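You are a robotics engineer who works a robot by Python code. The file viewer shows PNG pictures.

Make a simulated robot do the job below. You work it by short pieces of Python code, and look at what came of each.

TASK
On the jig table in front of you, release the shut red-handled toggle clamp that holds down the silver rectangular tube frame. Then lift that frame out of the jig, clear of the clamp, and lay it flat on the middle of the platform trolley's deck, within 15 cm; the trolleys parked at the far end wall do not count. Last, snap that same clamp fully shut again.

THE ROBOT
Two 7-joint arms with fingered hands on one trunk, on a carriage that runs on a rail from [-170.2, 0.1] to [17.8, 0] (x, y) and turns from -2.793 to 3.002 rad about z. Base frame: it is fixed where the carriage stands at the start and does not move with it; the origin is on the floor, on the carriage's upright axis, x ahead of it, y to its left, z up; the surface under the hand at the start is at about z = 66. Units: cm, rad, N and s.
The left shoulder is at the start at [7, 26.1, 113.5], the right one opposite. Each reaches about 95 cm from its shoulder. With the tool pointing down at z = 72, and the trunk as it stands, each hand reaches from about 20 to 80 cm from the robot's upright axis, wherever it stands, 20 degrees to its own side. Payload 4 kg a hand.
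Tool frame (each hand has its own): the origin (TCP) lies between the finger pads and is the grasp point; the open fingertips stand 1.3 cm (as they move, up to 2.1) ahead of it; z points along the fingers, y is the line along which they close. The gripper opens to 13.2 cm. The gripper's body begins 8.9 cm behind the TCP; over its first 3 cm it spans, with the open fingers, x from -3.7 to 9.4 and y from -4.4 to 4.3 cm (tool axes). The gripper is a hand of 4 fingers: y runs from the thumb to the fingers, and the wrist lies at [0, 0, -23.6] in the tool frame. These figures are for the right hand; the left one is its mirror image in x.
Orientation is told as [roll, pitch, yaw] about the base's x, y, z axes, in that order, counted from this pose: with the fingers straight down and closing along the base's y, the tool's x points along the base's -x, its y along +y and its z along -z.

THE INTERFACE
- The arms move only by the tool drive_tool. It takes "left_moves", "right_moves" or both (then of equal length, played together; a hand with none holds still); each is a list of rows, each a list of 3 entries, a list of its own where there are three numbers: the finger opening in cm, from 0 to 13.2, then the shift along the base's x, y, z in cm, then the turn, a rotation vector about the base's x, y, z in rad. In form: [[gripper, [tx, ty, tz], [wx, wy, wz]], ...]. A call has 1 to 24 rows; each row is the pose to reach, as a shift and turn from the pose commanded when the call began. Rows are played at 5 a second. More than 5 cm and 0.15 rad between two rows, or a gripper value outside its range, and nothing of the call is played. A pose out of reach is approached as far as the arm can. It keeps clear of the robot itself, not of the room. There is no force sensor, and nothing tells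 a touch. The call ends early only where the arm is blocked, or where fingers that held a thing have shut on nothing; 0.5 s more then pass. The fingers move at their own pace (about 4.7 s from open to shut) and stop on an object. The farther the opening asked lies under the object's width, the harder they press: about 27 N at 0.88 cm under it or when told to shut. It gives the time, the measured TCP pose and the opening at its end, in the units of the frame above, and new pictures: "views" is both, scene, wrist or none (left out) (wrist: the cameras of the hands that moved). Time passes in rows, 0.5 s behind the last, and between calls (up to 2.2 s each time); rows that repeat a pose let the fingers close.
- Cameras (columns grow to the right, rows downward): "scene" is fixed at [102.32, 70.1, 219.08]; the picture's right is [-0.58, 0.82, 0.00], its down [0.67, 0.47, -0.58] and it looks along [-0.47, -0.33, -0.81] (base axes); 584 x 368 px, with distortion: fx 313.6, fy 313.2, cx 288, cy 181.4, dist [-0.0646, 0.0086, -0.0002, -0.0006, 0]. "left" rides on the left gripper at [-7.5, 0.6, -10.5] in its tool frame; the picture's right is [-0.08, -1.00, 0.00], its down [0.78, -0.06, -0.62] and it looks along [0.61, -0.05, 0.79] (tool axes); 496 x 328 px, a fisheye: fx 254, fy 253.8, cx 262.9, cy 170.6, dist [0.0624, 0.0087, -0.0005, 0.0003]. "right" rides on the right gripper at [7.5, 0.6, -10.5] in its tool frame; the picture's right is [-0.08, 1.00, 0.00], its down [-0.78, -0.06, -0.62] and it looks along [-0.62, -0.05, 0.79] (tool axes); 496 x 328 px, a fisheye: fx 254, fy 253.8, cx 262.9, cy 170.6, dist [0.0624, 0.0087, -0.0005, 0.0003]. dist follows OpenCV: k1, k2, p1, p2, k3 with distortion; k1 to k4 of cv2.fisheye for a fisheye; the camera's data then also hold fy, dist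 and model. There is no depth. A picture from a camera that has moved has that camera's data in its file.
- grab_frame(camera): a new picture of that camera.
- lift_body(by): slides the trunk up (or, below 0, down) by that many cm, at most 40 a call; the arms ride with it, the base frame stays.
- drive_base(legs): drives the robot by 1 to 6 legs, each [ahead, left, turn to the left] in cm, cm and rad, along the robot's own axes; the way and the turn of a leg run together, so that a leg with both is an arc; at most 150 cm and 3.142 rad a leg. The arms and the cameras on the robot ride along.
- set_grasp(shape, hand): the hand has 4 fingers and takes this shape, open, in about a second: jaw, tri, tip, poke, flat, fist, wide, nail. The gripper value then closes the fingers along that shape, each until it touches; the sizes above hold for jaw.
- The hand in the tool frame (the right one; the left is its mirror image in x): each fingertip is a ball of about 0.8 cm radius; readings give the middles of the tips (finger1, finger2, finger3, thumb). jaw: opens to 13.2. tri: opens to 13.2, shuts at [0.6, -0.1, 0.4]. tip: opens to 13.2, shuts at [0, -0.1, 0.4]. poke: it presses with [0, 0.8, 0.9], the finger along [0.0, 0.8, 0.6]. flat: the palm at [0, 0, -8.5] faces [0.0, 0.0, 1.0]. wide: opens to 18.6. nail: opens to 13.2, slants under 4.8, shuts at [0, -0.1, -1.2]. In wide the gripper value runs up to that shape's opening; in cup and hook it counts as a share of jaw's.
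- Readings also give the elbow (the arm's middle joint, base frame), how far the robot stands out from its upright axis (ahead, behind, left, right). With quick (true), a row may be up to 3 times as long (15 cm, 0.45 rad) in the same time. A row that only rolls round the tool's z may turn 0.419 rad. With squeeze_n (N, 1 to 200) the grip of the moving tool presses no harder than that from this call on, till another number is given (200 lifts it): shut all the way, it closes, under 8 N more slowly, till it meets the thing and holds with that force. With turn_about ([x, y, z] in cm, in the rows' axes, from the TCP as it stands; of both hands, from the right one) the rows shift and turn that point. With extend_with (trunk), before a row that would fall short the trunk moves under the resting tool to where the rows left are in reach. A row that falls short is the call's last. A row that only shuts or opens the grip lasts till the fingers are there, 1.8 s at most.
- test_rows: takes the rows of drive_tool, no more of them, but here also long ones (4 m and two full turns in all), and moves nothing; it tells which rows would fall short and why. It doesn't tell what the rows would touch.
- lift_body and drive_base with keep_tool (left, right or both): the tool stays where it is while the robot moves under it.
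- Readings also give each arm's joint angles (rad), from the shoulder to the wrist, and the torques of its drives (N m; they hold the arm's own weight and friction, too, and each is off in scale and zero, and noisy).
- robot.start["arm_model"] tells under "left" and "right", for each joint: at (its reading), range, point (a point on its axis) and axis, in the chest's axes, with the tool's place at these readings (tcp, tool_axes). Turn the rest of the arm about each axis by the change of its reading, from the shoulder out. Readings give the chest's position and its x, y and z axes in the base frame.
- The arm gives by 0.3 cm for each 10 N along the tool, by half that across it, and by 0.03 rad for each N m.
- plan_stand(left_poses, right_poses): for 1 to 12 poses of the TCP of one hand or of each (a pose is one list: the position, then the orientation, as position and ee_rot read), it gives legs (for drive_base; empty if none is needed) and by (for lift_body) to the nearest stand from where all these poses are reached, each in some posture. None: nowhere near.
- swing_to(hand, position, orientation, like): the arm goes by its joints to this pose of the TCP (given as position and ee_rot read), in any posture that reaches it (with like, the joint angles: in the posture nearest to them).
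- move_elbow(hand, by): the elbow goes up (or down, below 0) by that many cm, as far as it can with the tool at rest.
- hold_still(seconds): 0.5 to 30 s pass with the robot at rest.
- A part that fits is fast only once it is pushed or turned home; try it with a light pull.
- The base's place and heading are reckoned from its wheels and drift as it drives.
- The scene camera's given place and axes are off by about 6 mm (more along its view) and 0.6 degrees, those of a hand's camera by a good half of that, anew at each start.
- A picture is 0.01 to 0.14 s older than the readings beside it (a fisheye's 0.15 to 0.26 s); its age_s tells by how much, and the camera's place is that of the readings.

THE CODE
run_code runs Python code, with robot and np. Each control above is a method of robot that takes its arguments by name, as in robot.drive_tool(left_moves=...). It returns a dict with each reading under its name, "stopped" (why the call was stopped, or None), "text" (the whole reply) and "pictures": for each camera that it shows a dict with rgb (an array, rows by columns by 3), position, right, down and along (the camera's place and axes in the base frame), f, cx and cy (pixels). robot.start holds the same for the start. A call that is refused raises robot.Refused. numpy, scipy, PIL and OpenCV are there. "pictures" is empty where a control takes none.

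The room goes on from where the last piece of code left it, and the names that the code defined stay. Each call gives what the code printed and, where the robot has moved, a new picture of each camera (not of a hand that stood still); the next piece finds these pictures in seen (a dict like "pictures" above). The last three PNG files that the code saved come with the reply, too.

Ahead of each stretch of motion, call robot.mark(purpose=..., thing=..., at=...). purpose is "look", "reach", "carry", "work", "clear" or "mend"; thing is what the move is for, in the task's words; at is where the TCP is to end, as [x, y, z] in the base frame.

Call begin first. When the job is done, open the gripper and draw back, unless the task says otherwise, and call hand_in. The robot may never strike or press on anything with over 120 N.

Request:
begin()

```text
The code runs in /workdir/runs/start0.
time: 0.0
left_position: [56.83, 35.53, 115.25]
left_ee_rot: [0.001, 0.001, 0.0]
left_width: 13.18
left_shape: jaw
left_fingertips: [[-2.32, 7.31, 0.47], [-0.05, 7.43, 0.48], [2.34, 7.36, 0.44], [0.01, -7.65, 0.43]]
left_joint angles: [1.976, 0.841, -1.494, 1.262, -1.415, 2.011, -1.105]
left_joint torques: [18.12, -4.71, 4.92, -0.59, 0.62, -0.08, -0.19]
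left_elbow: [31.82, 51.97, 124.59]
right_position: [54.69, -10.56, 115.39]
right_ee_rot: [0.0, 0.0, 0.0]
right_width: 13.16
right_shape: jaw
right_fingertips: [[2.27, 7.5, 0.51], [-0.03, 7.38, 0.51], [-2.26, 7.4, 0.53], [0.01, -7.52, 0.36]]
right_joint angles: [1.911, 0.393, -1.388, 1.285, -1.34, 1.953, 2.536]
right_joint torques: [21.1, -0.5, 7.37, -2.11, 0.74, 0.0, 0.0]
right_elbow: [40.31, -37.39, 126.23]
trunk travel left (down, up): [-61.2, 32.8]
robot x, y, heading: [-0.05, 0.07, -0.0]
stands out: [66.9, 191.2, 58.7, 45.3]
chest position: [0.01, -0.04, 113.48]
chest axes: [[1.0, 0.0, 0.0], [0.0, 1.0, 0.0], [0.0, 0.0, 1.0]]
at 0 s; pictures: scene, right, left
```

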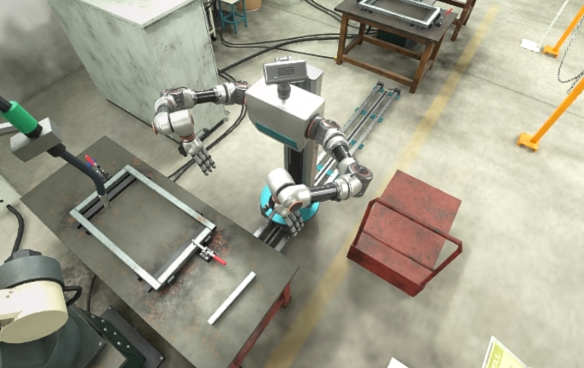

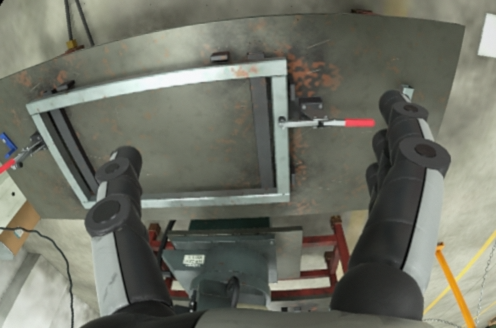

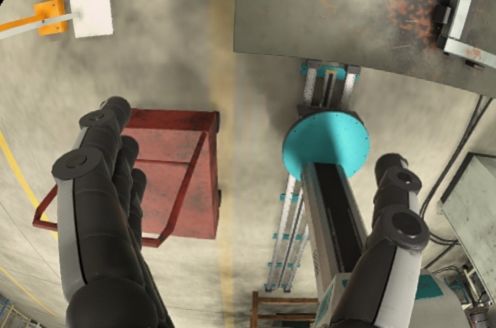

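```python
import cv2, numpy as np
from PIL import Image
st=robot.start
print(st.keys())
for k,v in st['pictures'].items():
    print(k,{a:(b if a!='rgb' else b.shape) for a,b in v.items()})
print(st['arm_model'])
def zoom(img,box,s,name):
    x0,y0,x1,y1=box
    im=cv2.resize(np.ascontiguousarray(img[y0:y1,x0:x1]),None,fx=s,fy=s,interpolation=cv2.INTER_CUBIC)
    Image.fromarray(im).save(name)
P0=st['pictures']
zoom(P0['scene']['rgb'],(40,130,280,330),5,'a.png')
zoom(P0['right']['rgb'],(0,0,496,328),3,'b.png')
zoom(P0['scene']['rgb'],(320,150,490,320),6,'c.png')
```

```text
dict_keys(['stopped', 'text', 'time', 'left_position', 'left_ee_rot', 'left_width', 'left_shape', 'left_fingertips', 'left_joint angles', 'left_joint torques', 'left_elbow', 'right_position', 'right_ee_rot', 'right_width', 'right_shape', 'right_fingertips', 'right_joint angles', 'right_joint torques', 'right_elbow', 'trunk travel left (down, up)', 'robot x, y, heading', 'stands out', 'chest position', 'chest axes', 'pictures', 'arm_model'])
scene {'position': array([102.32,  70.1 , 219.08]), 'right': array([-0.5776,  0.8163,  0.    ]), 'down': array([ 0.6653,  0.4707, -0.5795]), 'along': array([-0.4731, -0.3347, -0.815 ]), 'f': 313.6, 'cx': 288.0, 'cy': 181.4, 'fy': 313.2, 'dist': array([-0.0646,  0.0086, -0.0002, -0.0006,  0.    ]), 'model': 'radial', 'age_s': 0.075, 'rgb': (368, 584, 3)}
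right {'position': array([ 47.39,  -9.94, 125.57]), 'right': array([0.0784, 0.9969, 0.0012]), 'down': array([ 0.7847, -0.0624,  0.6167]), 'along': array([ 0.615 , -0.0474, -0.7871]), 'f': 254.0, 'cx': 262.9, 'cy': 170.6, 'fy': 253.8, 'dist': array([ 0.0624,  0.0087, -0.0005,  0.0003]), 'model': 'fisheye', 'age_s': 0.233, 'rgb': (328, 496, 3)}
left {'position': array([ 64.23,  36.09, 125.65]), 'right': array([ 7.870e-02, -9.969e-01,  2.000e-04]), 'down': array([-0.7855, -0.0619,  0.6157]), 'along': array([-0.6137, -0.0486, -0.788 ]), 'f': 254.0, 'cx': 262.9, 'cy': 170.6, 'fy': 253.8, 'dist': array([ 0.0624,  0.0087, -0.0005,  0.0003]), 'model': 'fisheye', 'age_s': 0.196, 'rgb': (328, 496, 3)}
{'left': {'at': [1.97554, 0.84177, -1.4947, 1.26222, -1.41581, 2.00992, -1.10532], 'range': [[-1.15192, 2.96706], [-0.40143, 2.56563], [-2.56563, 2.56563], [0.03491, 2.51327], [-2.86234, 2.86234], [-2.00713, 2.00713], [-3.00197, 3.00197]], 'point': [[7.0, 18.79, 0.0], [7.0, 26.1, 0.0], [13.84, 34.44, 2.93], [31.86, 51.81, 10.91], [41.62, 50.37, 15.84], [56.88, 35.46, 25.4], [56.88, 35.46, 19.9]], 'axis': [[0.0, -1.0, 0.0], [-0.3938, 0.0, 0.9192], [-0.6123, -0.7459, -0.2623], [0.4447, -0.0506, -0.8942], [-0.8088, 0.4063, -0.4252], [0.4488, 0.8936, 0.0001], [-0.0001, 0.0, 1.0]], 'slides': [False, False, False, False, False, False, False], 'tcp': [56.89, 35.46, 1.76], 'tool_axes': [[-1.0, -0.0001, -0.0001], [-0.0001, 1.0, 0.0], [0.0001, 0.0, -1.0]]}, 'right': {'at': [1.91131, 0.3927, -1.38684, 1.28404, -1.34111, 1.9532, 2.53596], 'range': [[-1.15192, 2.96706], [-0.40143, 2.56563], [-2.56563, 2.56563], [0.03491, 2.51327], [-2.86234, 2.86234], [-2.00713, 2.00713], [-3.00197, 3.00197]], 'point': [[7.0, -18.79, 0.0], [7.0, -26.1, 0.0], [16.74, -30.38, 3.45], [40.37, -37.52, 12.43], [48.3, -31.4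, 17.04], [54.84, -10.58, 25.42], [54.84, -10.58, 19.92]], 'axis': [[0.0, -1.0, 0.0], [0.334, 0.0, -0.9426], [0.8709, -0.3826, 0.3086], [-0.3943, -0.169, 0.9033], [0.5278, 0.763, 0.3732], [-0.8223, 0.5691, -0.0005], [0.0005, -0.0002, -1.0]], 'slides': [False, False, False, False, False, False, False], 'tcp': [54.85, -10.58, 1.79], 'tool_axes': [[-1.0, -0.0002, -0.0005], [-0.0002, 1.0, -0.0002], [0.0005, -0.0002, -1.0]]}}
at 0 s; pictures: a.png, b.png, c.png
```

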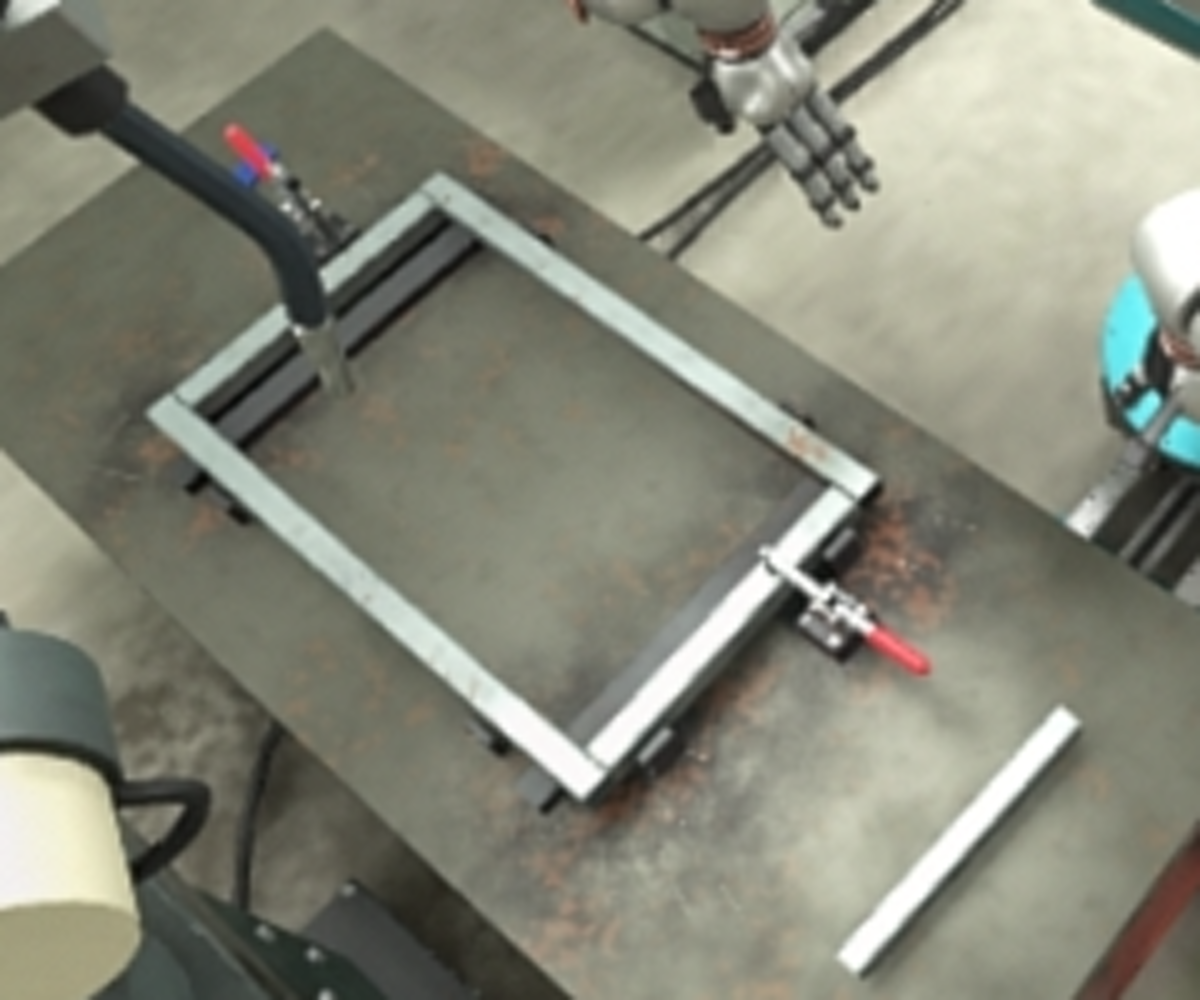

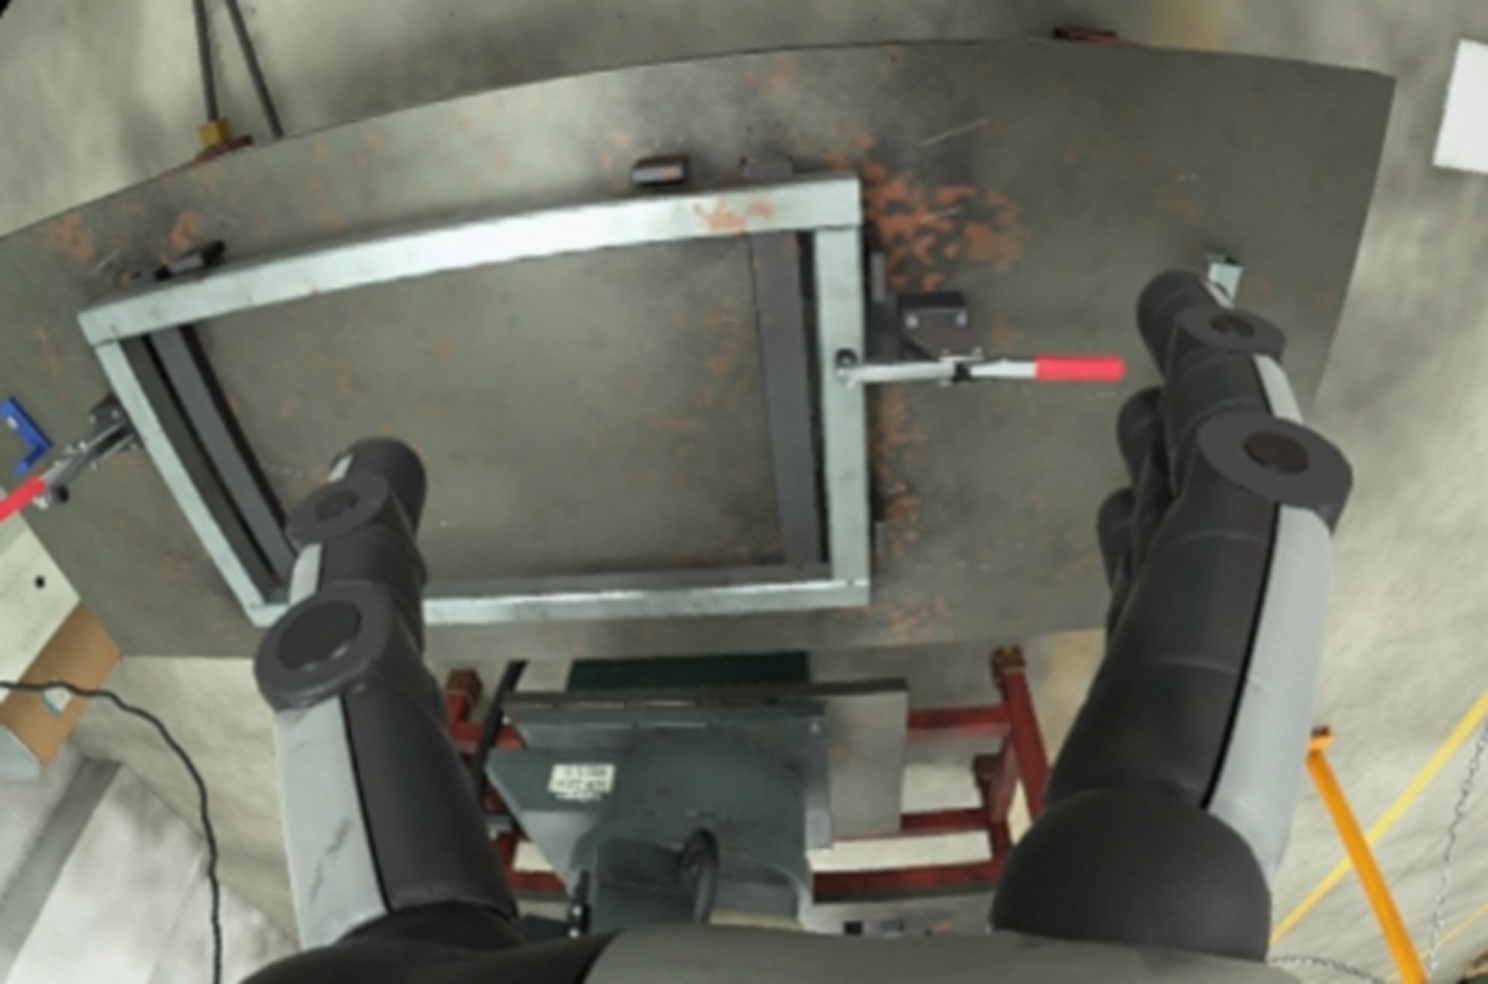

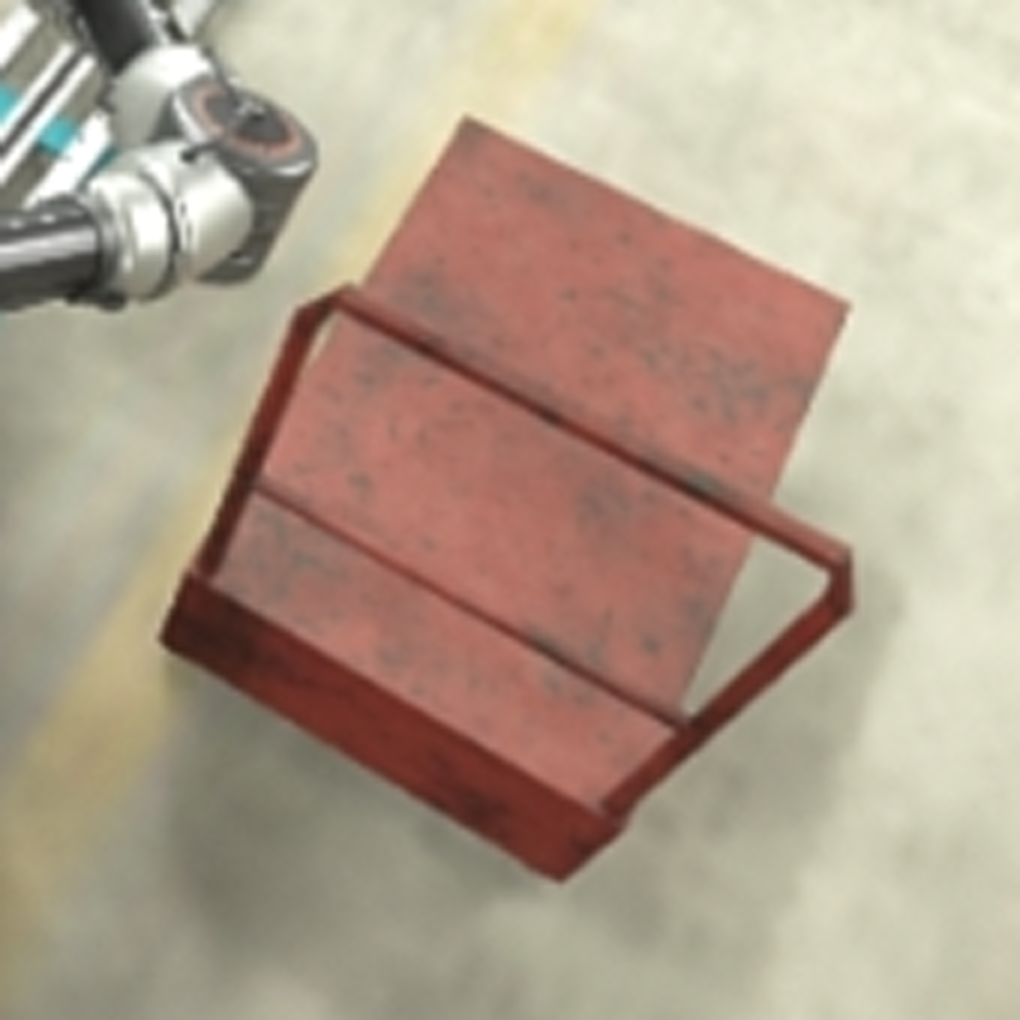

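```python
def ray(c,u,v):
    K=np.array([[c['f'],0,c['cx']],[0,c['fy'],c['cy']],[0,0,1.]])
    p=np.array([[[u,v]]],float)
    if c['model']=='fisheye':
        xd=(u-c['cx'])/c['f']; yd=(v-c['cy'])/c['fy']; rd=np.hypot(xd,yd); th=rd; k=c['dist']
        for _ in range(30):
            th=rd/(1+k[0]*th**2+k[1]*th**4+k[2]*th**6+k[3]*th**8)
        d=np.array([np.sin(th)*xd/max(rd,1e-9),np.sin(th)*yd/max(rd,1e-9),np.cos(th)])
    else:
        q=cv2.undistortPoints(p,K,np.array(c['dist'],float))[0,0]; d=np.array([q[0],q[1],1.])
    w=d[0]*c['right']+d[1]*c['down']+d[2]*c['along']
    return np.array(c['position'],float),w/np.linalg.norm(w)
def proj(c,P):
    P=np.atleast_2d(np.array(P,float))-c['position']
    X=P@c['right'];Y=P@c['down'];Z=P@c['along'];k=c['dist']
    if c['model']=='fisheye':
        r=np.hypot(X,Y);th=np.arctan2(r,Z);td=th*(1+k[0]*th**2+k[1]*th**4+k[2]*th**6+k[3]*th**8)
        x=td*X/np.maximum(r,1e-9);y=td*Y/np.maximum(r,1e-9)
    else:
        a=X/Z;b=Y/Z;r2=a*a+b*b;f=1+k[0]*r2+k[1]*r2**2+k[4]*r2**3
        x=a*f+2*k[2]*a*b+k[3]*(r2+2*a*a);y=b*f+k[2]*(r2+2*b*b)+2*k[3]*a*b
    return np.stack([x*c['f']+c['cx'],y*c['fy']+c['cy']],1)
def onz(c,u,v,z):
    o,d=ray(c,u,v);return o+d*(z-o[2])/d[2]
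def tri(obs):
    A=np.zeros((3,3));b=np.zeros(3);rs=[ray(*o) for o in obs]
    for o,d in rs:
        M=np.eye(3)-np.outer(d,d);A+=M;b+=M@o
    p=np.linalg.solve(A,b)
    return p,[round(float(np.linalg.norm(np.cross(p-o,d))),2) for o,d in rs]
def uz(x,y,box,s): return ((x+.5)/s-.5+box[0],(y+.5)/s-.5+box[1])
np.set_printoptions(precision=2,suppress=True)
def avg(cam,n=8):
    ims=[]
    for i in range(n):
        r=robot.grab_frame(camera=cam); c=dict(r['pictures'][cam]); ims.append(c['rgb'].astype(float))
    c['rgb']=np.clip(np.mean(ims,0),0,255).astype(np.uint8); 
    return c
S0=avg('scene');R0=avg('right');L0=avg('left')
sa=lambda x,y:(S0,*uz(x,y,(40,130),5))
rb=lambda x,y:(R0,*uz(x,y,(0,0),3))
pts={'near-left':(sa(879,481),rb(858,180)),'near-right':(sa(440,173),rb(80,318)),'far-left':(sa(583,799),rb(868,603)),'far-right':(sa(147,413),rb(257,626)),
'handle tip':(sa(929,669),rb(1124,368)),'red start':(sa(869,633),rb(1036,368)),'spindle top':(sa(765,553),rb(845,376)),'barnear':(sa(1072,712),rb(1226,263))}
for k,o in pts.items(): print(k,*tri(o))
zoom(R0['rgb'],(265,80,385,160),10,'a.png')
zoom(S0['rgb'],(180,225,240,275),18,'b.png')
zoom(L0['rgb'],(0,0,496,328),3,'c.png')
```

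```text
near-left [61.32 -6.14 69.08] [0.3, 0.3]
near-right [ 61.64 -81.74  68.42] [0.51, 0.51]
far-left [103.53  -6.09  69.62] [0.08, 0.08]
far-right [104.02 -80.9   69.07] [0.59, 0.59]
handle tip [75.1  14.19 74.46] [0.11, 0.11]
red start [75.44  6.91 73.76] [0.41, 0.41]
spindle top [75.38 -7.93 73.24] [0.2, 0.2]
barnear [68.89 25.85 67.21] [0.02, 0.02]
at 0 s; pictures: a.png, b.png, c.png
```

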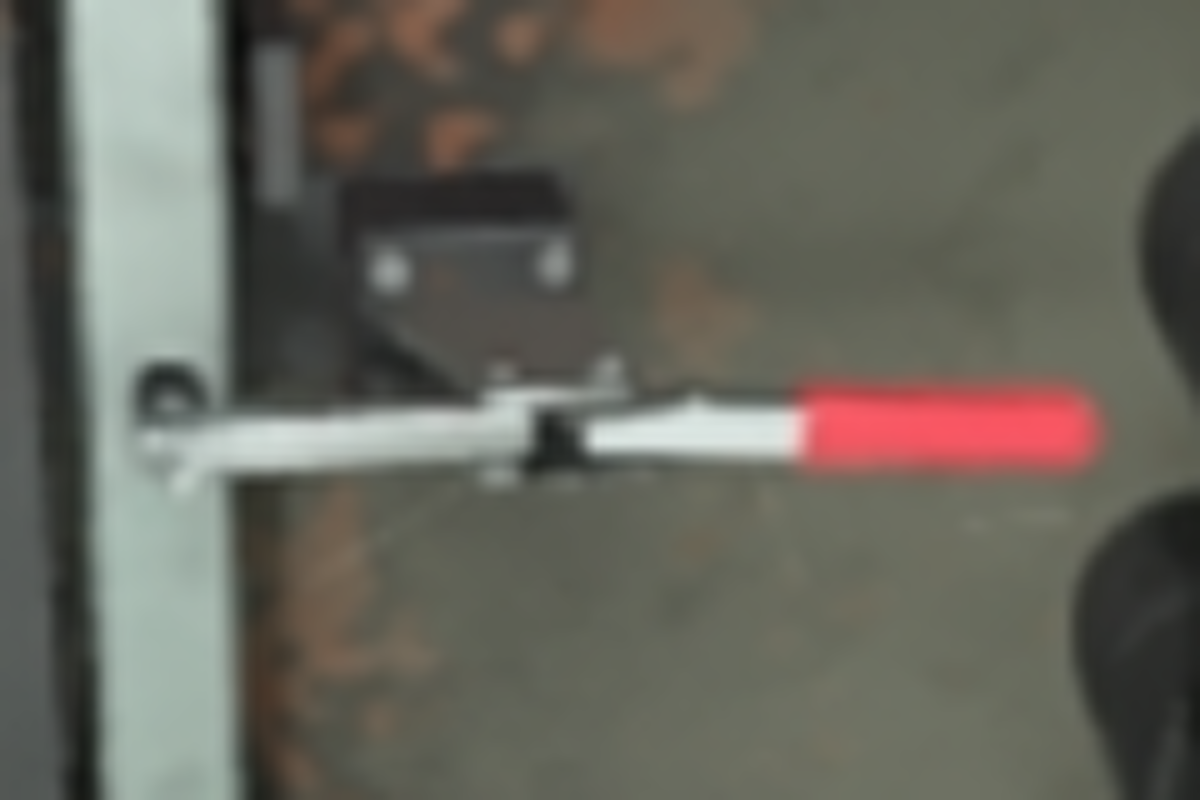

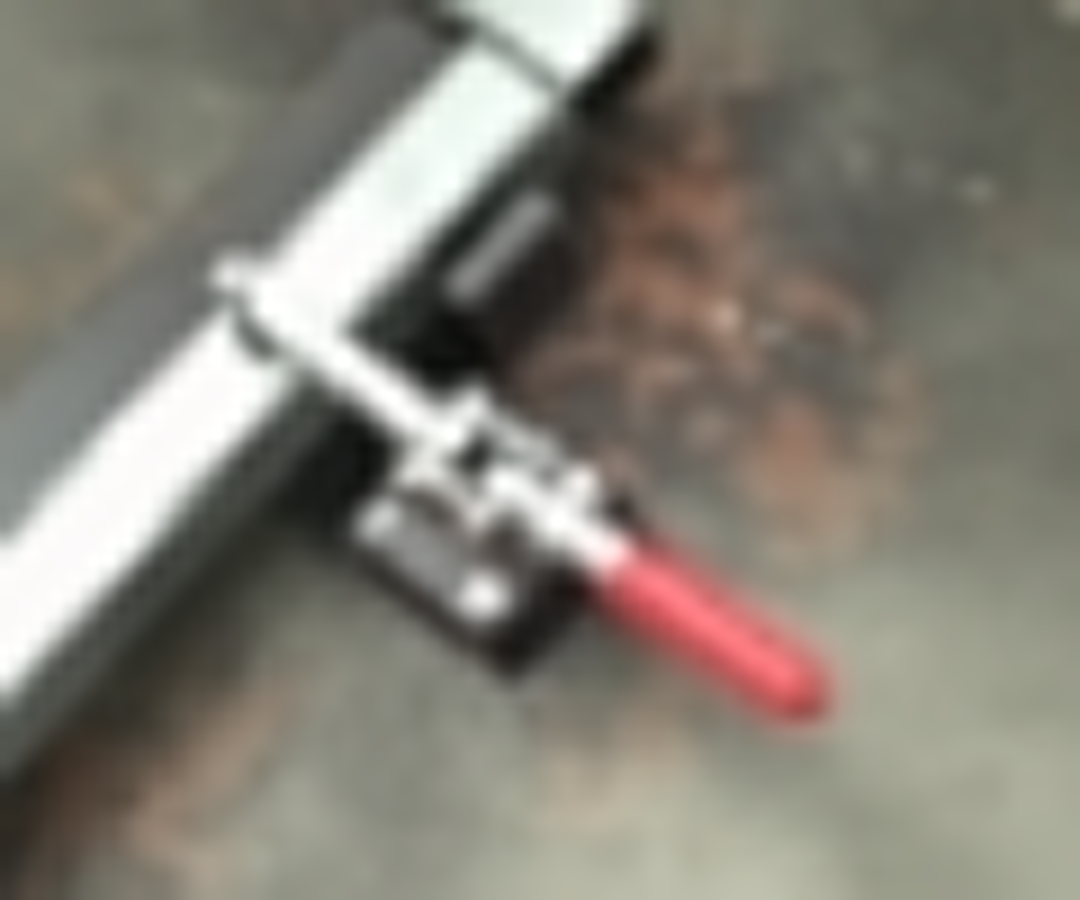

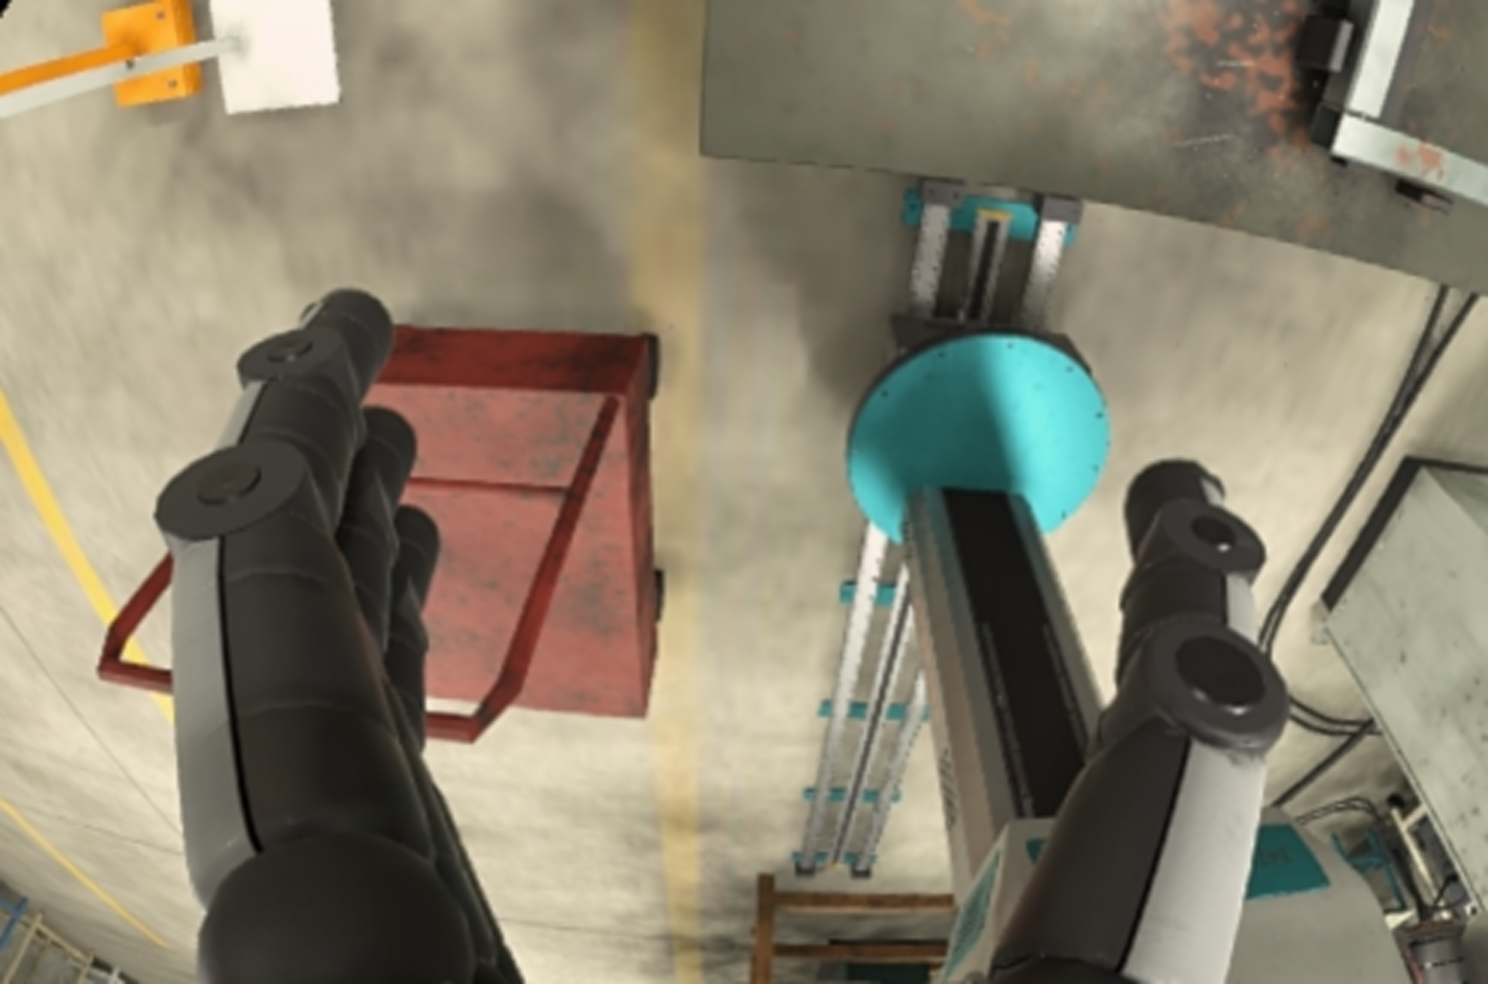

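```python
sc=lambda x,y:(S0,*uz(x,y,(320,150),6))
lb=lambda x,y:(L0,*uz(x,y,(0,0),3))
pts={'deck front right':(sc(192,572),lb(626,394)),'deck back right':(sc(465,117),lb(645,716)),
'front bottom right':(sc(161,640),lb(648,337)),'handle top right':(sc(345,287),lb(473,738)),'handle top left':(sc(849,550),lb(102,674)),
'table corner':((S0,299.5,266),lb(701,155),rb(1394,76)),
'frame NL':(sa(879,481),rb(858,180),lb(1334,152))}
for k,o in pts.items(): print(k,*tri(o))
print(tri([rb(858,180),lb(1334,152)]),tri([lb(701,155),rb(1394,76)]))
zoom(R0['rgb'],(0,110,80,190),12,'a.png')
zoom(S0['rgb'],(75,145,135,215),14,'b.png')
zoom(S0['rgb'],(0,60,200,368),4,'c.png')
```

```text
deck front right [10.04 55.44 30.37] [0.21, 0.21]
deck back right [-61.04  54.87  34.31] [0.49, 0.49]
front bottom right [10.37 55.17 11.48] [0.27, 0.27]
handle top right [10.53 58.47 90.44] [0.19, 0.19]
handle top left [  9.74 100.71  89.76] [0.58, 0.58]
table corner [51.81 42.   64.12] [0.49, 0.43, 0.07]
frame NL [61.02 -6.2  70.48] [0.95, 0.32, 0.86]
(array([60.51, -6.14, 71.65]), [0.05, 0.05]) (array([51.59, 41.97, 64.37]), [0.18, 0.18])
at 0 s; pictures: a.png, b.png, c.png
```

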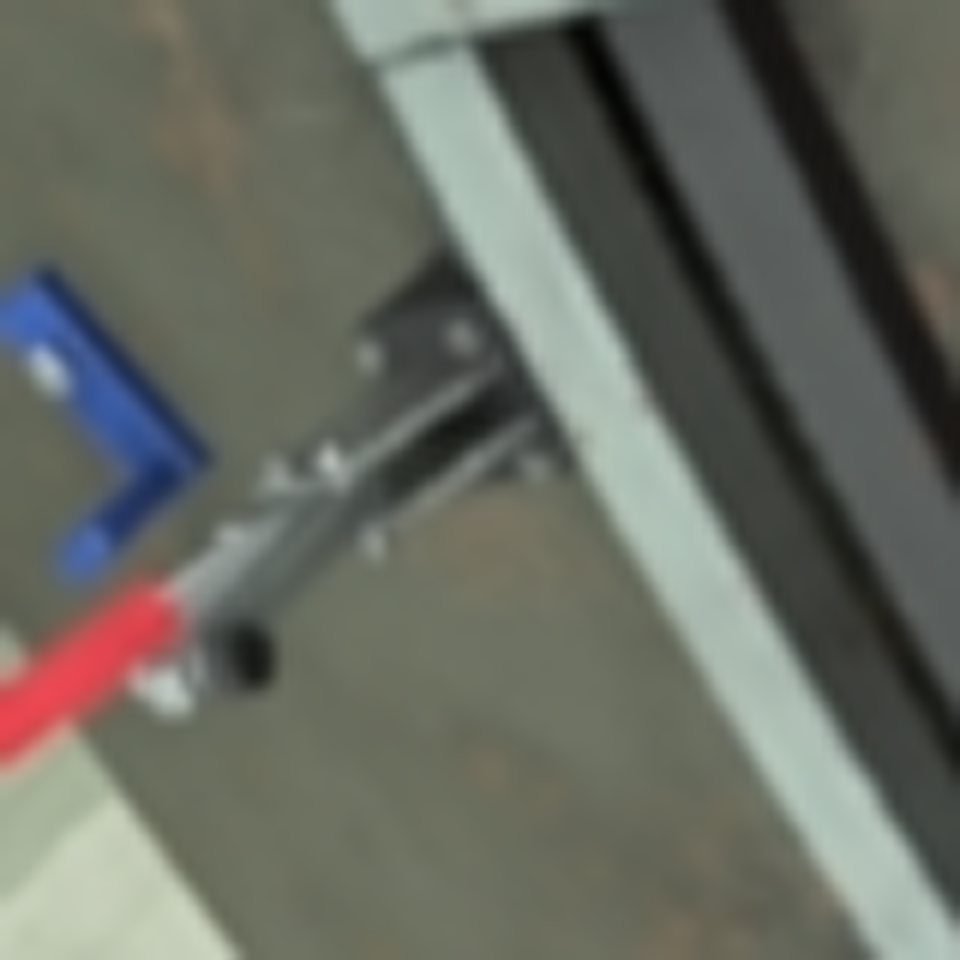

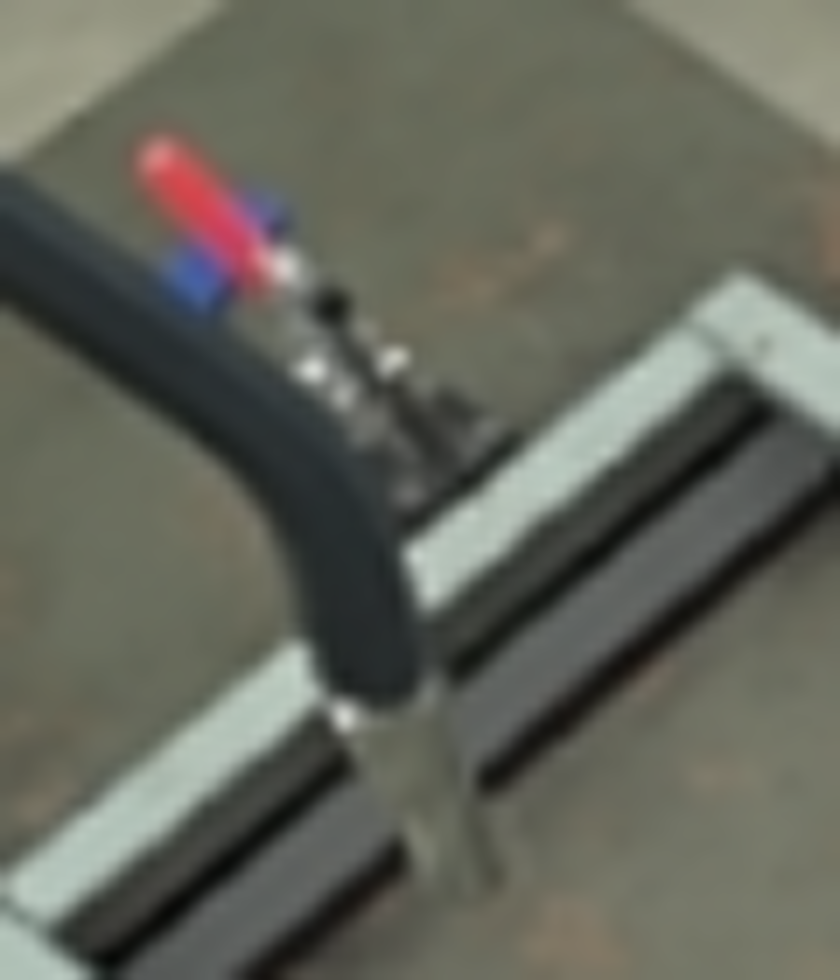

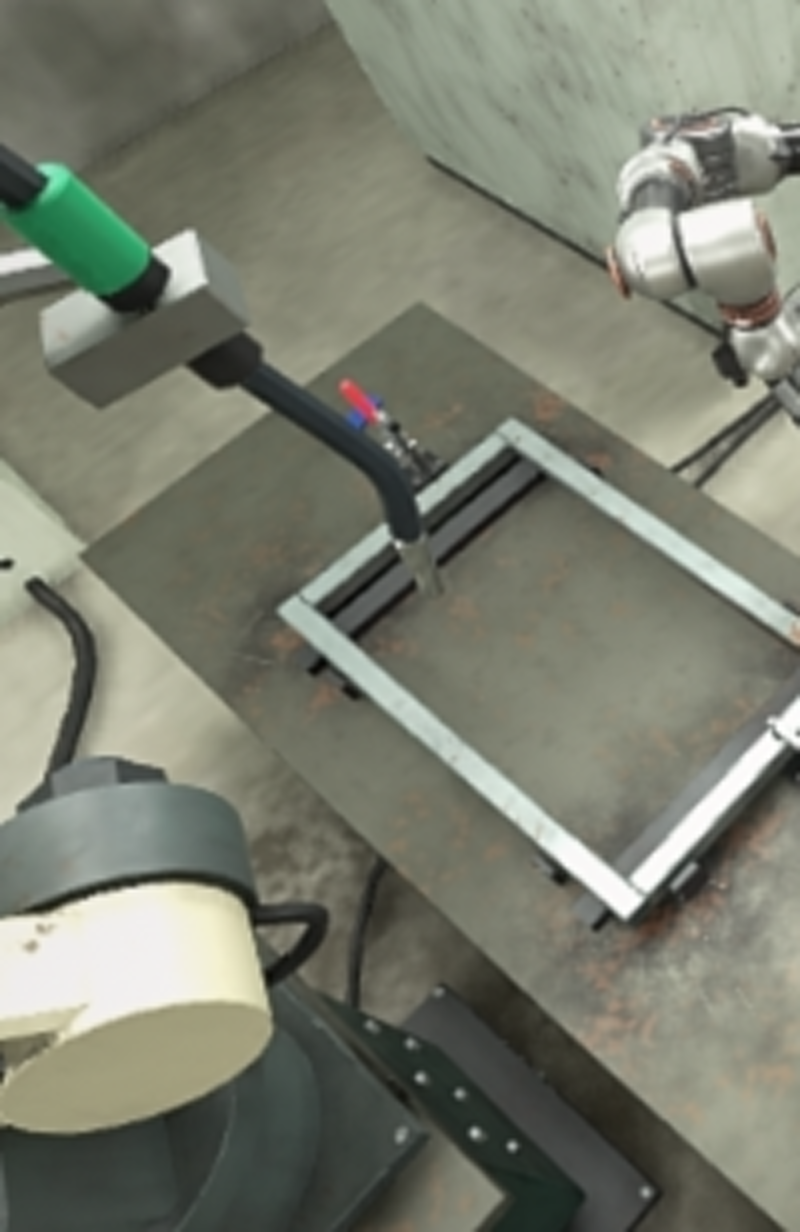

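```python
def onp(c,u,v,ax,val):
    o,d=ray(c,u,v);return o+d*(val-o[ax])/d[ax]
ra=lambda x,y:(R0,*uz(x,y,(0,110),12))
sb=lambda x,y:(S0,*uz(x,y,(75,145),14))
for k,o in {'pad':(ra(245,657),sb(330,303)),'spindle top':(ra(160,692),sb(283,265)),'red start':(ra(165,610),sb(258,272)),'pin near':(ra(328,460),sb(394,358)),'pin far':(ra(373,545),sb(312,371))}.items(): print(k,*tri(o))
for x in (75,76,77): print('tip',onp(*sb(155,150),0,x),'red start',onp(*ra(165,610),0,x),onp(*ra(0,730),0,x))
print('deck',[onz(*sc(*p),30.5) for p in [(192,572),(465,117),(850,303),(622,825)]])
print('table',[onz(S0,*uz(*p,(0,60),4),64.2) for p in [(420,302),(82,553)]])
o,d=ray(*sb(460,895))
for t in range(80,200,15):
    p=o+d*t; print(t,p,proj(R0,p))
from scipy.spatial.transform import Rotation as Rot
AM=st['arm_model']
R_0=np.diag([-1.,1,-1])
def Rof(rpy): return Rot.from_euler('xyz',rpy).as_matrix()@R_0
def rpyof(R): return Rot.from_matrix(R@R_0.T).as_euler('xyz')
def fk(h,q):
    m=AM[h];R=np.eye(3);t=np.zeros(3);pts=[]
    for i in range(7):
        p=np.array(m['point'][i]);a=np.array(m['axis'][i]);a=a/np.linalg.norm(a)
        pts.append(R@p+t)
        Ri=Rot.from_rotvec(a*(q[i]-m['at'][i])).as_matrix()
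        t=t+R@(p-Ri@p);R=R@Ri
    return R@np.array(m['tcp'])+t,R@np.array(m['tool_axes']).T,np.array(pts)
for e in np.arange(0,1.3,.15):
    q=np.array(AM['left']['at']);q[3]=e;p,R,pt=fk('left',q);print(round(e,2),np.linalg.norm(pt[5]-pt[1]))
print('tube w',onz(*rb(817,228),69.8),onz(*rb(862,224),69.8),onz(*rb(858,180),69.8),onz(*rb(832,580),69.8),onz(*rb(868,603),69.8))
```

```text
pad [ 75.56 -84.7   78.93] [0.6, 0.6]
spindle top [ 75.62 -87.14  80.01] [0.75, 0.75]
red start [ 75.79 -92.39  75.62] [0.55, 0.55]
pin near [ 74.33 -88.03  71.3 ] [0.59, 0.59]
pin far [ 77.22 -89.61  71.18] [0.12, 0.12]
tip [ 75.   -99.64  77.23] red start [ 75.   -91.06  77.  ] [ 75.   -93.4   81.89]
tip [ 76.   -93.43  82.42] red start [ 76.   -94.    75.24] [ 76.   -96.43  80.3 ]
tip [ 77.   -87.21  87.61] red start [ 77.   -96.94  73.48] [ 77.   -99.45  78.72]
deck [array([10.33, 55.51, 30.5 ]), array([-64.85,  54.16,  30.5 ]), array([-65.89, 104.39,  30.5 ]), array([  9.7 , 104.82,  30.5 ])]
table [array([  53.73, -120.23,   64.2 ]), array([ 116.97, -119.81,   64.2 ])]
80 [ 97.19  16.94 159.52] [[479.81 581.96]]
95 [ 96.23   6.97 148.35] [[412.34 540.59]]
110 [ 95.26  -3.   137.19] [[338.69 484.53]]
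125 [ 94.3  -12.97 126.02] [[267.25 416.53]]
140 [ 93.34 -22.94 114.85] [[208.28 346.89]]
155 [ 92.38 -32.91 103.68] [[166.06 286.55]]
170 [ 91.42 -42.87  92.52] [[137.88 239.47]]
185 [ 90.45 -52.84  81.35] [[119.17 204.09]]
0.0 70.59635841918967
0.15 70.36020965508463
0.3 69.72996593360887
0.45 68.70921179659267
0.6 67.30375608803884
0.75 65.52160398428295
0.9 63.3729193702786
1.05 60.86997887819061
1.2 58.02711969227225
tube w [64.37 -9.18 69.8 ] [64.28 -5.83 69.8 ] [60.91 -5.99 69.8 ] [99.84 -9.74 69.8 ] [103.42  -6.17  69.8 ]
at 0 s; pictures: none, as the robot has not moved
```

```python
def ortho(c,z,xr,yr,s,name=None,grid=5):
    xs=np.arange(xr[1],xr[0],-1/s);ys=np.arange(yr[1],yr[0],-1/s)
    X,Y=np.meshgrid(xs,ys,indexing='ij')
    uv=proj(c,np.stack([X.ravel(),Y.ravel(),np.full(X.size,z)],1)).astype(np.float32)
    im=cv2.remap(c['rgb'],uv[:,0].reshape(X.shape),uv[:,1].reshape(X.shape),cv2.INTER_CUBIC)
    im=np.ascontiguousarray(im)
    for x in np.arange(np.ceil(xr[0]/grid)*grid,xr[1],grid):
        r=int(round((xr[1]-x)*s));cv2.putText(im,'%g'%x,(2,r+4),0,.45,(255,255,0),1)
        for y in np.arange(np.ceil(yr[0]/grid)*grid,yr[1],grid):
            cv2.drawMarker(im,(int(round((yr[1]-y)*s)),r),(0,255,255),cv2.MARKER_CROSS,5,1)
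    for y in np.arange(np.ceil(yr[0]/grid)*grid,yr[1],grid):
        cv2.putText(im,'%g'%y,(int((yr[1]-y)*s)-10,12),0,.45,(255,255,0),1)
    if name: Image.fromarray(im).save(name)
    return im
ortho(S0,69.3,(52,112),(-100,20),12,'a.png');ortho(R0,69.3,(52,112),(-100,20),12,'b.png')
r2=lambda x,y:(R0,*uz(x,y,(265,80),10)); s2=lambda x,y:(S0,*uz(x,y,(180,225),18))
for k,o in {'stop a':(r2(275,42),s2(548,200)),'stop b':(r2(280,205),s2(455,293)),'tip':(r2(1100,428),s2(826,710)),'red':(r2(805,428),s2(620,570)),'pin':(r2(502,372),s2(470,400)),'pin2':(r2(698,402),s2(582,478))}.items(): print(k,*tri(o))
print(tri([r2(275,42),lb(1336,70)]),tri([r2(280,205),lb(1348,20)]))
```

```text
stop a [67.2  -4.81 68.54] [0.24, 0.24]
stop b [71.09 -4.79 68.97] [0.19, 0.19]
tip [75.24 14.33 74.25] [0.14, 0.14]
red [75.36  7.02 73.72] [0.27, 0.27]
pin [73.97 -0.14 72.91] [0.28, 0.28]
pin2 [74.2   4.38 74.11] [0.08, 0.08]
(array([66.49, -4.87, 70.45]), [0.14, 0.14]) (array([70.47, -4.81, 70.32]), [0.08, 0.08])
at 0 s; pictures: a.png, b.png
```

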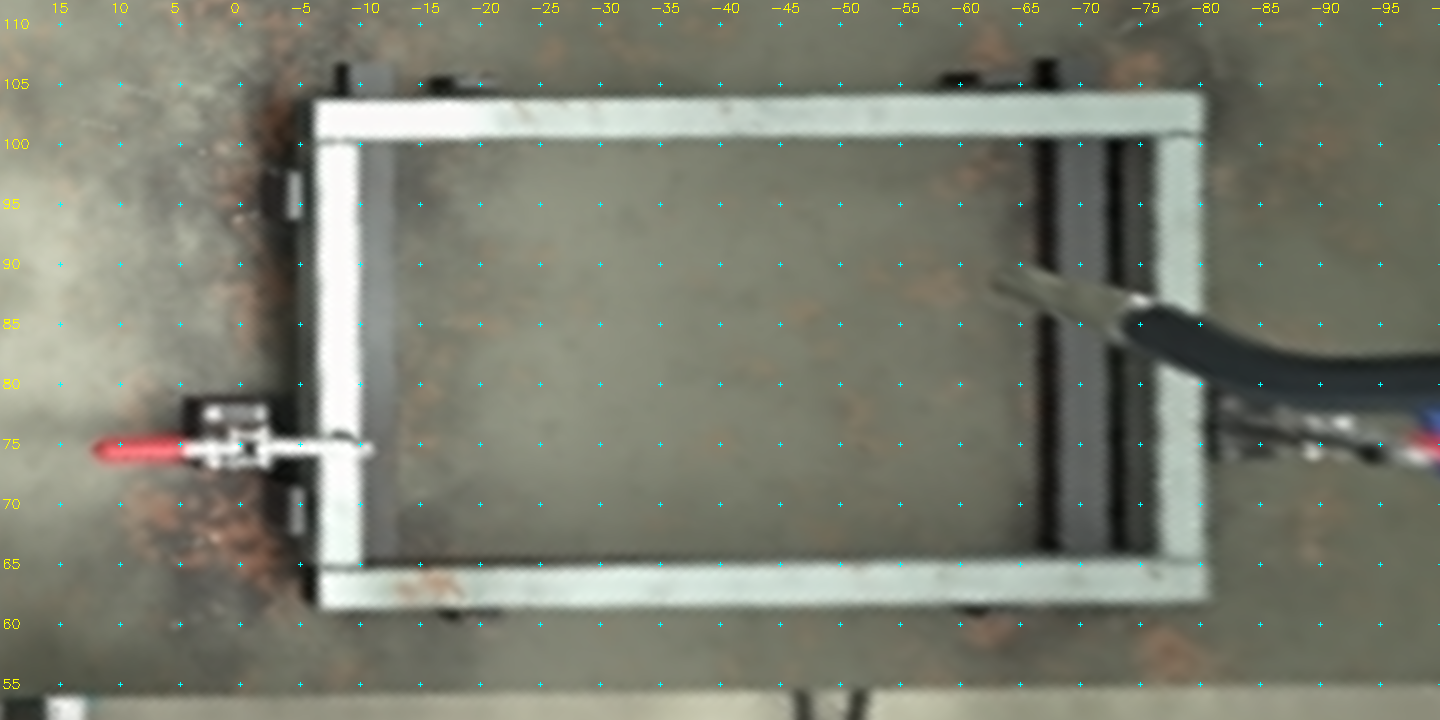

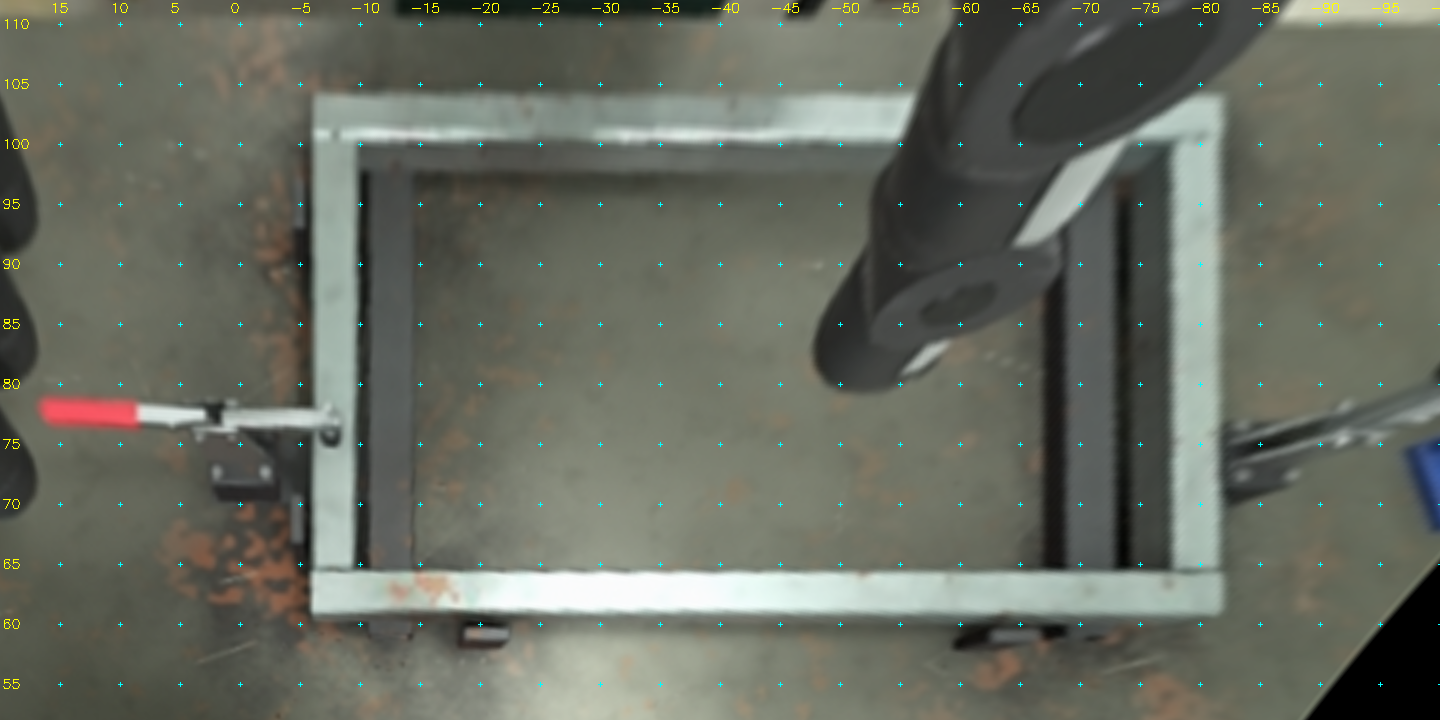

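```python
from scipy.optimize import least_squares
Rz=lambda a:Rot.from_rotvec([0,0,a]).as_matrix()
Rx=lambda a:Rot.from_rotvec([a,0,0]).as_matrix()
Ry=lambda a:Rot.from_rotvec([0,a,0]).as_matrix()
D=np.pi/180
def ik(h,p,R,base,zc,q0=None,w=0.05):
    B=Rz(base[2]);o=np.array([base[0],base[1],zc])
    pc=B.T@(np.array(p)-o);Rc=B.T@R
    rg=np.array(AM[h]['range']);q0=np.clip(np.array(AM[h]['at'] if q0 is None else q0),rg[:,0]+.03,rg[:,1]-.03)
    def f(q):
        a,b,_=fk(h,q);return np.r_[a-pc,30*Rot.from_matrix(b@Rc.T).as_rotvec(),w*(q-q0)]
    s=least_squares(f,q0,bounds=(rg[:,0]+.02,rg[:,1]-.02))
    pts=fk(h,s.x)[2]@B.T+o
    return s.x,np.linalg.norm(s.fun[:6]),pts
for hd in (0.15,0,-0.15):
  for name,h,p,R in [('R81','right',(80.5,-79,69),Rx(-8*D)@Ry(-28*D)@R_0),('R75','right',(75,-79,69),Rx(-10*D)@Ry(-20*D)@R_0),('R70','right',(70,-79,69),Ry(-15*D)@R_0),
     ('L85','left',(85,-8,69),Rx(0*D)@Ry(-10*D)@Rz(np.pi)@R_0),('L91','left',(91,-8,69),Ry(-20*D)@Rz(np.pi)@R_0),
     ('C0','left',(75.3,11,74),Rx(-45*D)@Rz(np.pi/2)@R_0),('C1','left',(75.3,6,82),Rx(15*D)@Rz(np.pi/2)@R_0)]:
    q0=np.array(AM[h]['at']); 
    if h=='left': q0[6]=1.5
    q,e,pts=ik(h,p,R,(17.8,0,hd),95,q0)
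    print(hd,name,q,round(e,2),'elbow',pts[3],'wrist',pts[5])
```

```text
0.15 R81 [ 1.39  1.48 -1.64  0.74 -1.19  0.92  0.85] 0.0 elbow [ 40.47 -60.2   93.63] wrist [ 69.4  -76.1   89.66]
0.15 R75 [ 1.57  1.58 -1.74  0.9  -1.43  1.06  0.99] 0.0 elbow [ 36.99 -61.21  94.49] wrist [ 66.92 -75.15  90.87]
0.15 R70 [ 1.61  1.61 -1.78  0.81 -1.29  1.24  0.88] 0.0 elbow [ 35.78 -61.46  94.42] wrist [ 63.88 -79.01  91.82]
0.15 L85 [ 1.51 -0.38 -1.46  0.43 -1.82  1.43  2.24] 0.5 elbow [56.33 15.27 93.28] wrist [80.45 -7.56 92.26]
0.15 L91 [ 1.48 -0.38 -1.35  0.4  -2.05  1.27  2.21] 1.71 elbow [56.31 15.33 92.56] wrist [81.33 -6.55 91.06]
0.15 C0 [ 1.22  0.54 -1.22  1.37 -1.23  1.23  0.52] 0.0 elbow [49.78 48.13 84.65] wrist [75.3  27.71 90.72]
0.15 C1 [ 1.79 -0.04 -1.61  1.01 -1.53  1.85  0.87] 0.0 elbow [ 57.38  27.76 102.79] wrist [ 75.3   -0.13 104.83]
0 R81 [ 1.34  1.21 -1.42  0.61 -1.36  1.    0.86] 0.0 elbow [ 40.48 -59.9   91.77] wrist [ 69.4  -76.1   89.66]
0 R75 [ 1.45  1.33 -1.56  0.8  -1.48  1.09  1.  ] 0.0 elbow [ 36.76 -61.5   93.61] wrist [ 66.92 -75.15  90.87]
0 R70 [ 1.44  1.36 -1.55  0.73 -1.35  1.27  0.9 ] 0.0 elbow [ 35.44 -61.92  93.63] wrist [ 63.88 -79.01  91.82]
0 L85 [ 1.56 -0.11 -1.62  0.73 -1.68  1.42  2.43] 0.0 elbow [61.48 18.86 94.35] wrist [80.9  -8.   92.28]
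0 L91 [ 1.56 -0.17 -1.64  0.58 -1.77  1.27  2.37] 0.0 elbow [61.   16.77 94.26] wrist [82.92 -8.   91.22]
0 C0 [ 1.2   0.79 -1.23  1.54 -1.2   1.15  0.58] 0.0 elbow [51.59 50.47 85.69] wrist [75.3  27.71 90.72]
0 C1 [ 1.78  0.18 -1.6   1.21 -1.52  1.87  1.  ] 0.0 elbow [ 61.21  29.86 102.61] wrist [ 75.3   -0.13 104.83]
-0.15 R81 [ 1.4   0.89 -1.39  0.36 -1.41  1.03  0.77] 0.0 elbow [ 41.94 -57.47  91.15] wrist [ 69.4  -76.1   89.66]
-0.15 R75 [ 1.45  1.05 -1.49  0.64 -1.54  1.12  0.96] 0.0 elbow [ 37.23 -60.38  92.68] wrist [ 66.92 -75.15  90.87]
-0.15 R70 [ 1.44  1.08 -1.46  0.56 -1.43  1.31  0.87] 0.0 elbow [ 36.02 -60.94  92.66] wrist [ 63.88 -79.01  91.82]
-0.15 L85 [ 1.55  0.15 -1.59  1.   -1.72  1.45  2.58] 0.0 elbow [65.87 21.55 94.24] wrist [80.9  -8.   92.28]
-0.15 L91 [ 1.55  0.11 -1.6   0.9  -1.85  1.33  2.54] 0.0 elbow [65.74 20.28 94.23] wrist [82.92 -8.   91.22]
-0.15 C0 [ 1.21  1.05 -1.3   1.69 -1.12  1.03  0.58] 0.0 elbow [53.02 52.3  88.33] wrist [75.3  27.71 90.72]
-0.15 C1 [ 1.78  0.41 -1.6   1.39 -1.5   1.89  1.12] 0.0 elbow [ 64.73  31.25 102.24] wrist [ 75.3   -0.13 104.83]
at 0 s; pictures: none, as the robot has not moved
```

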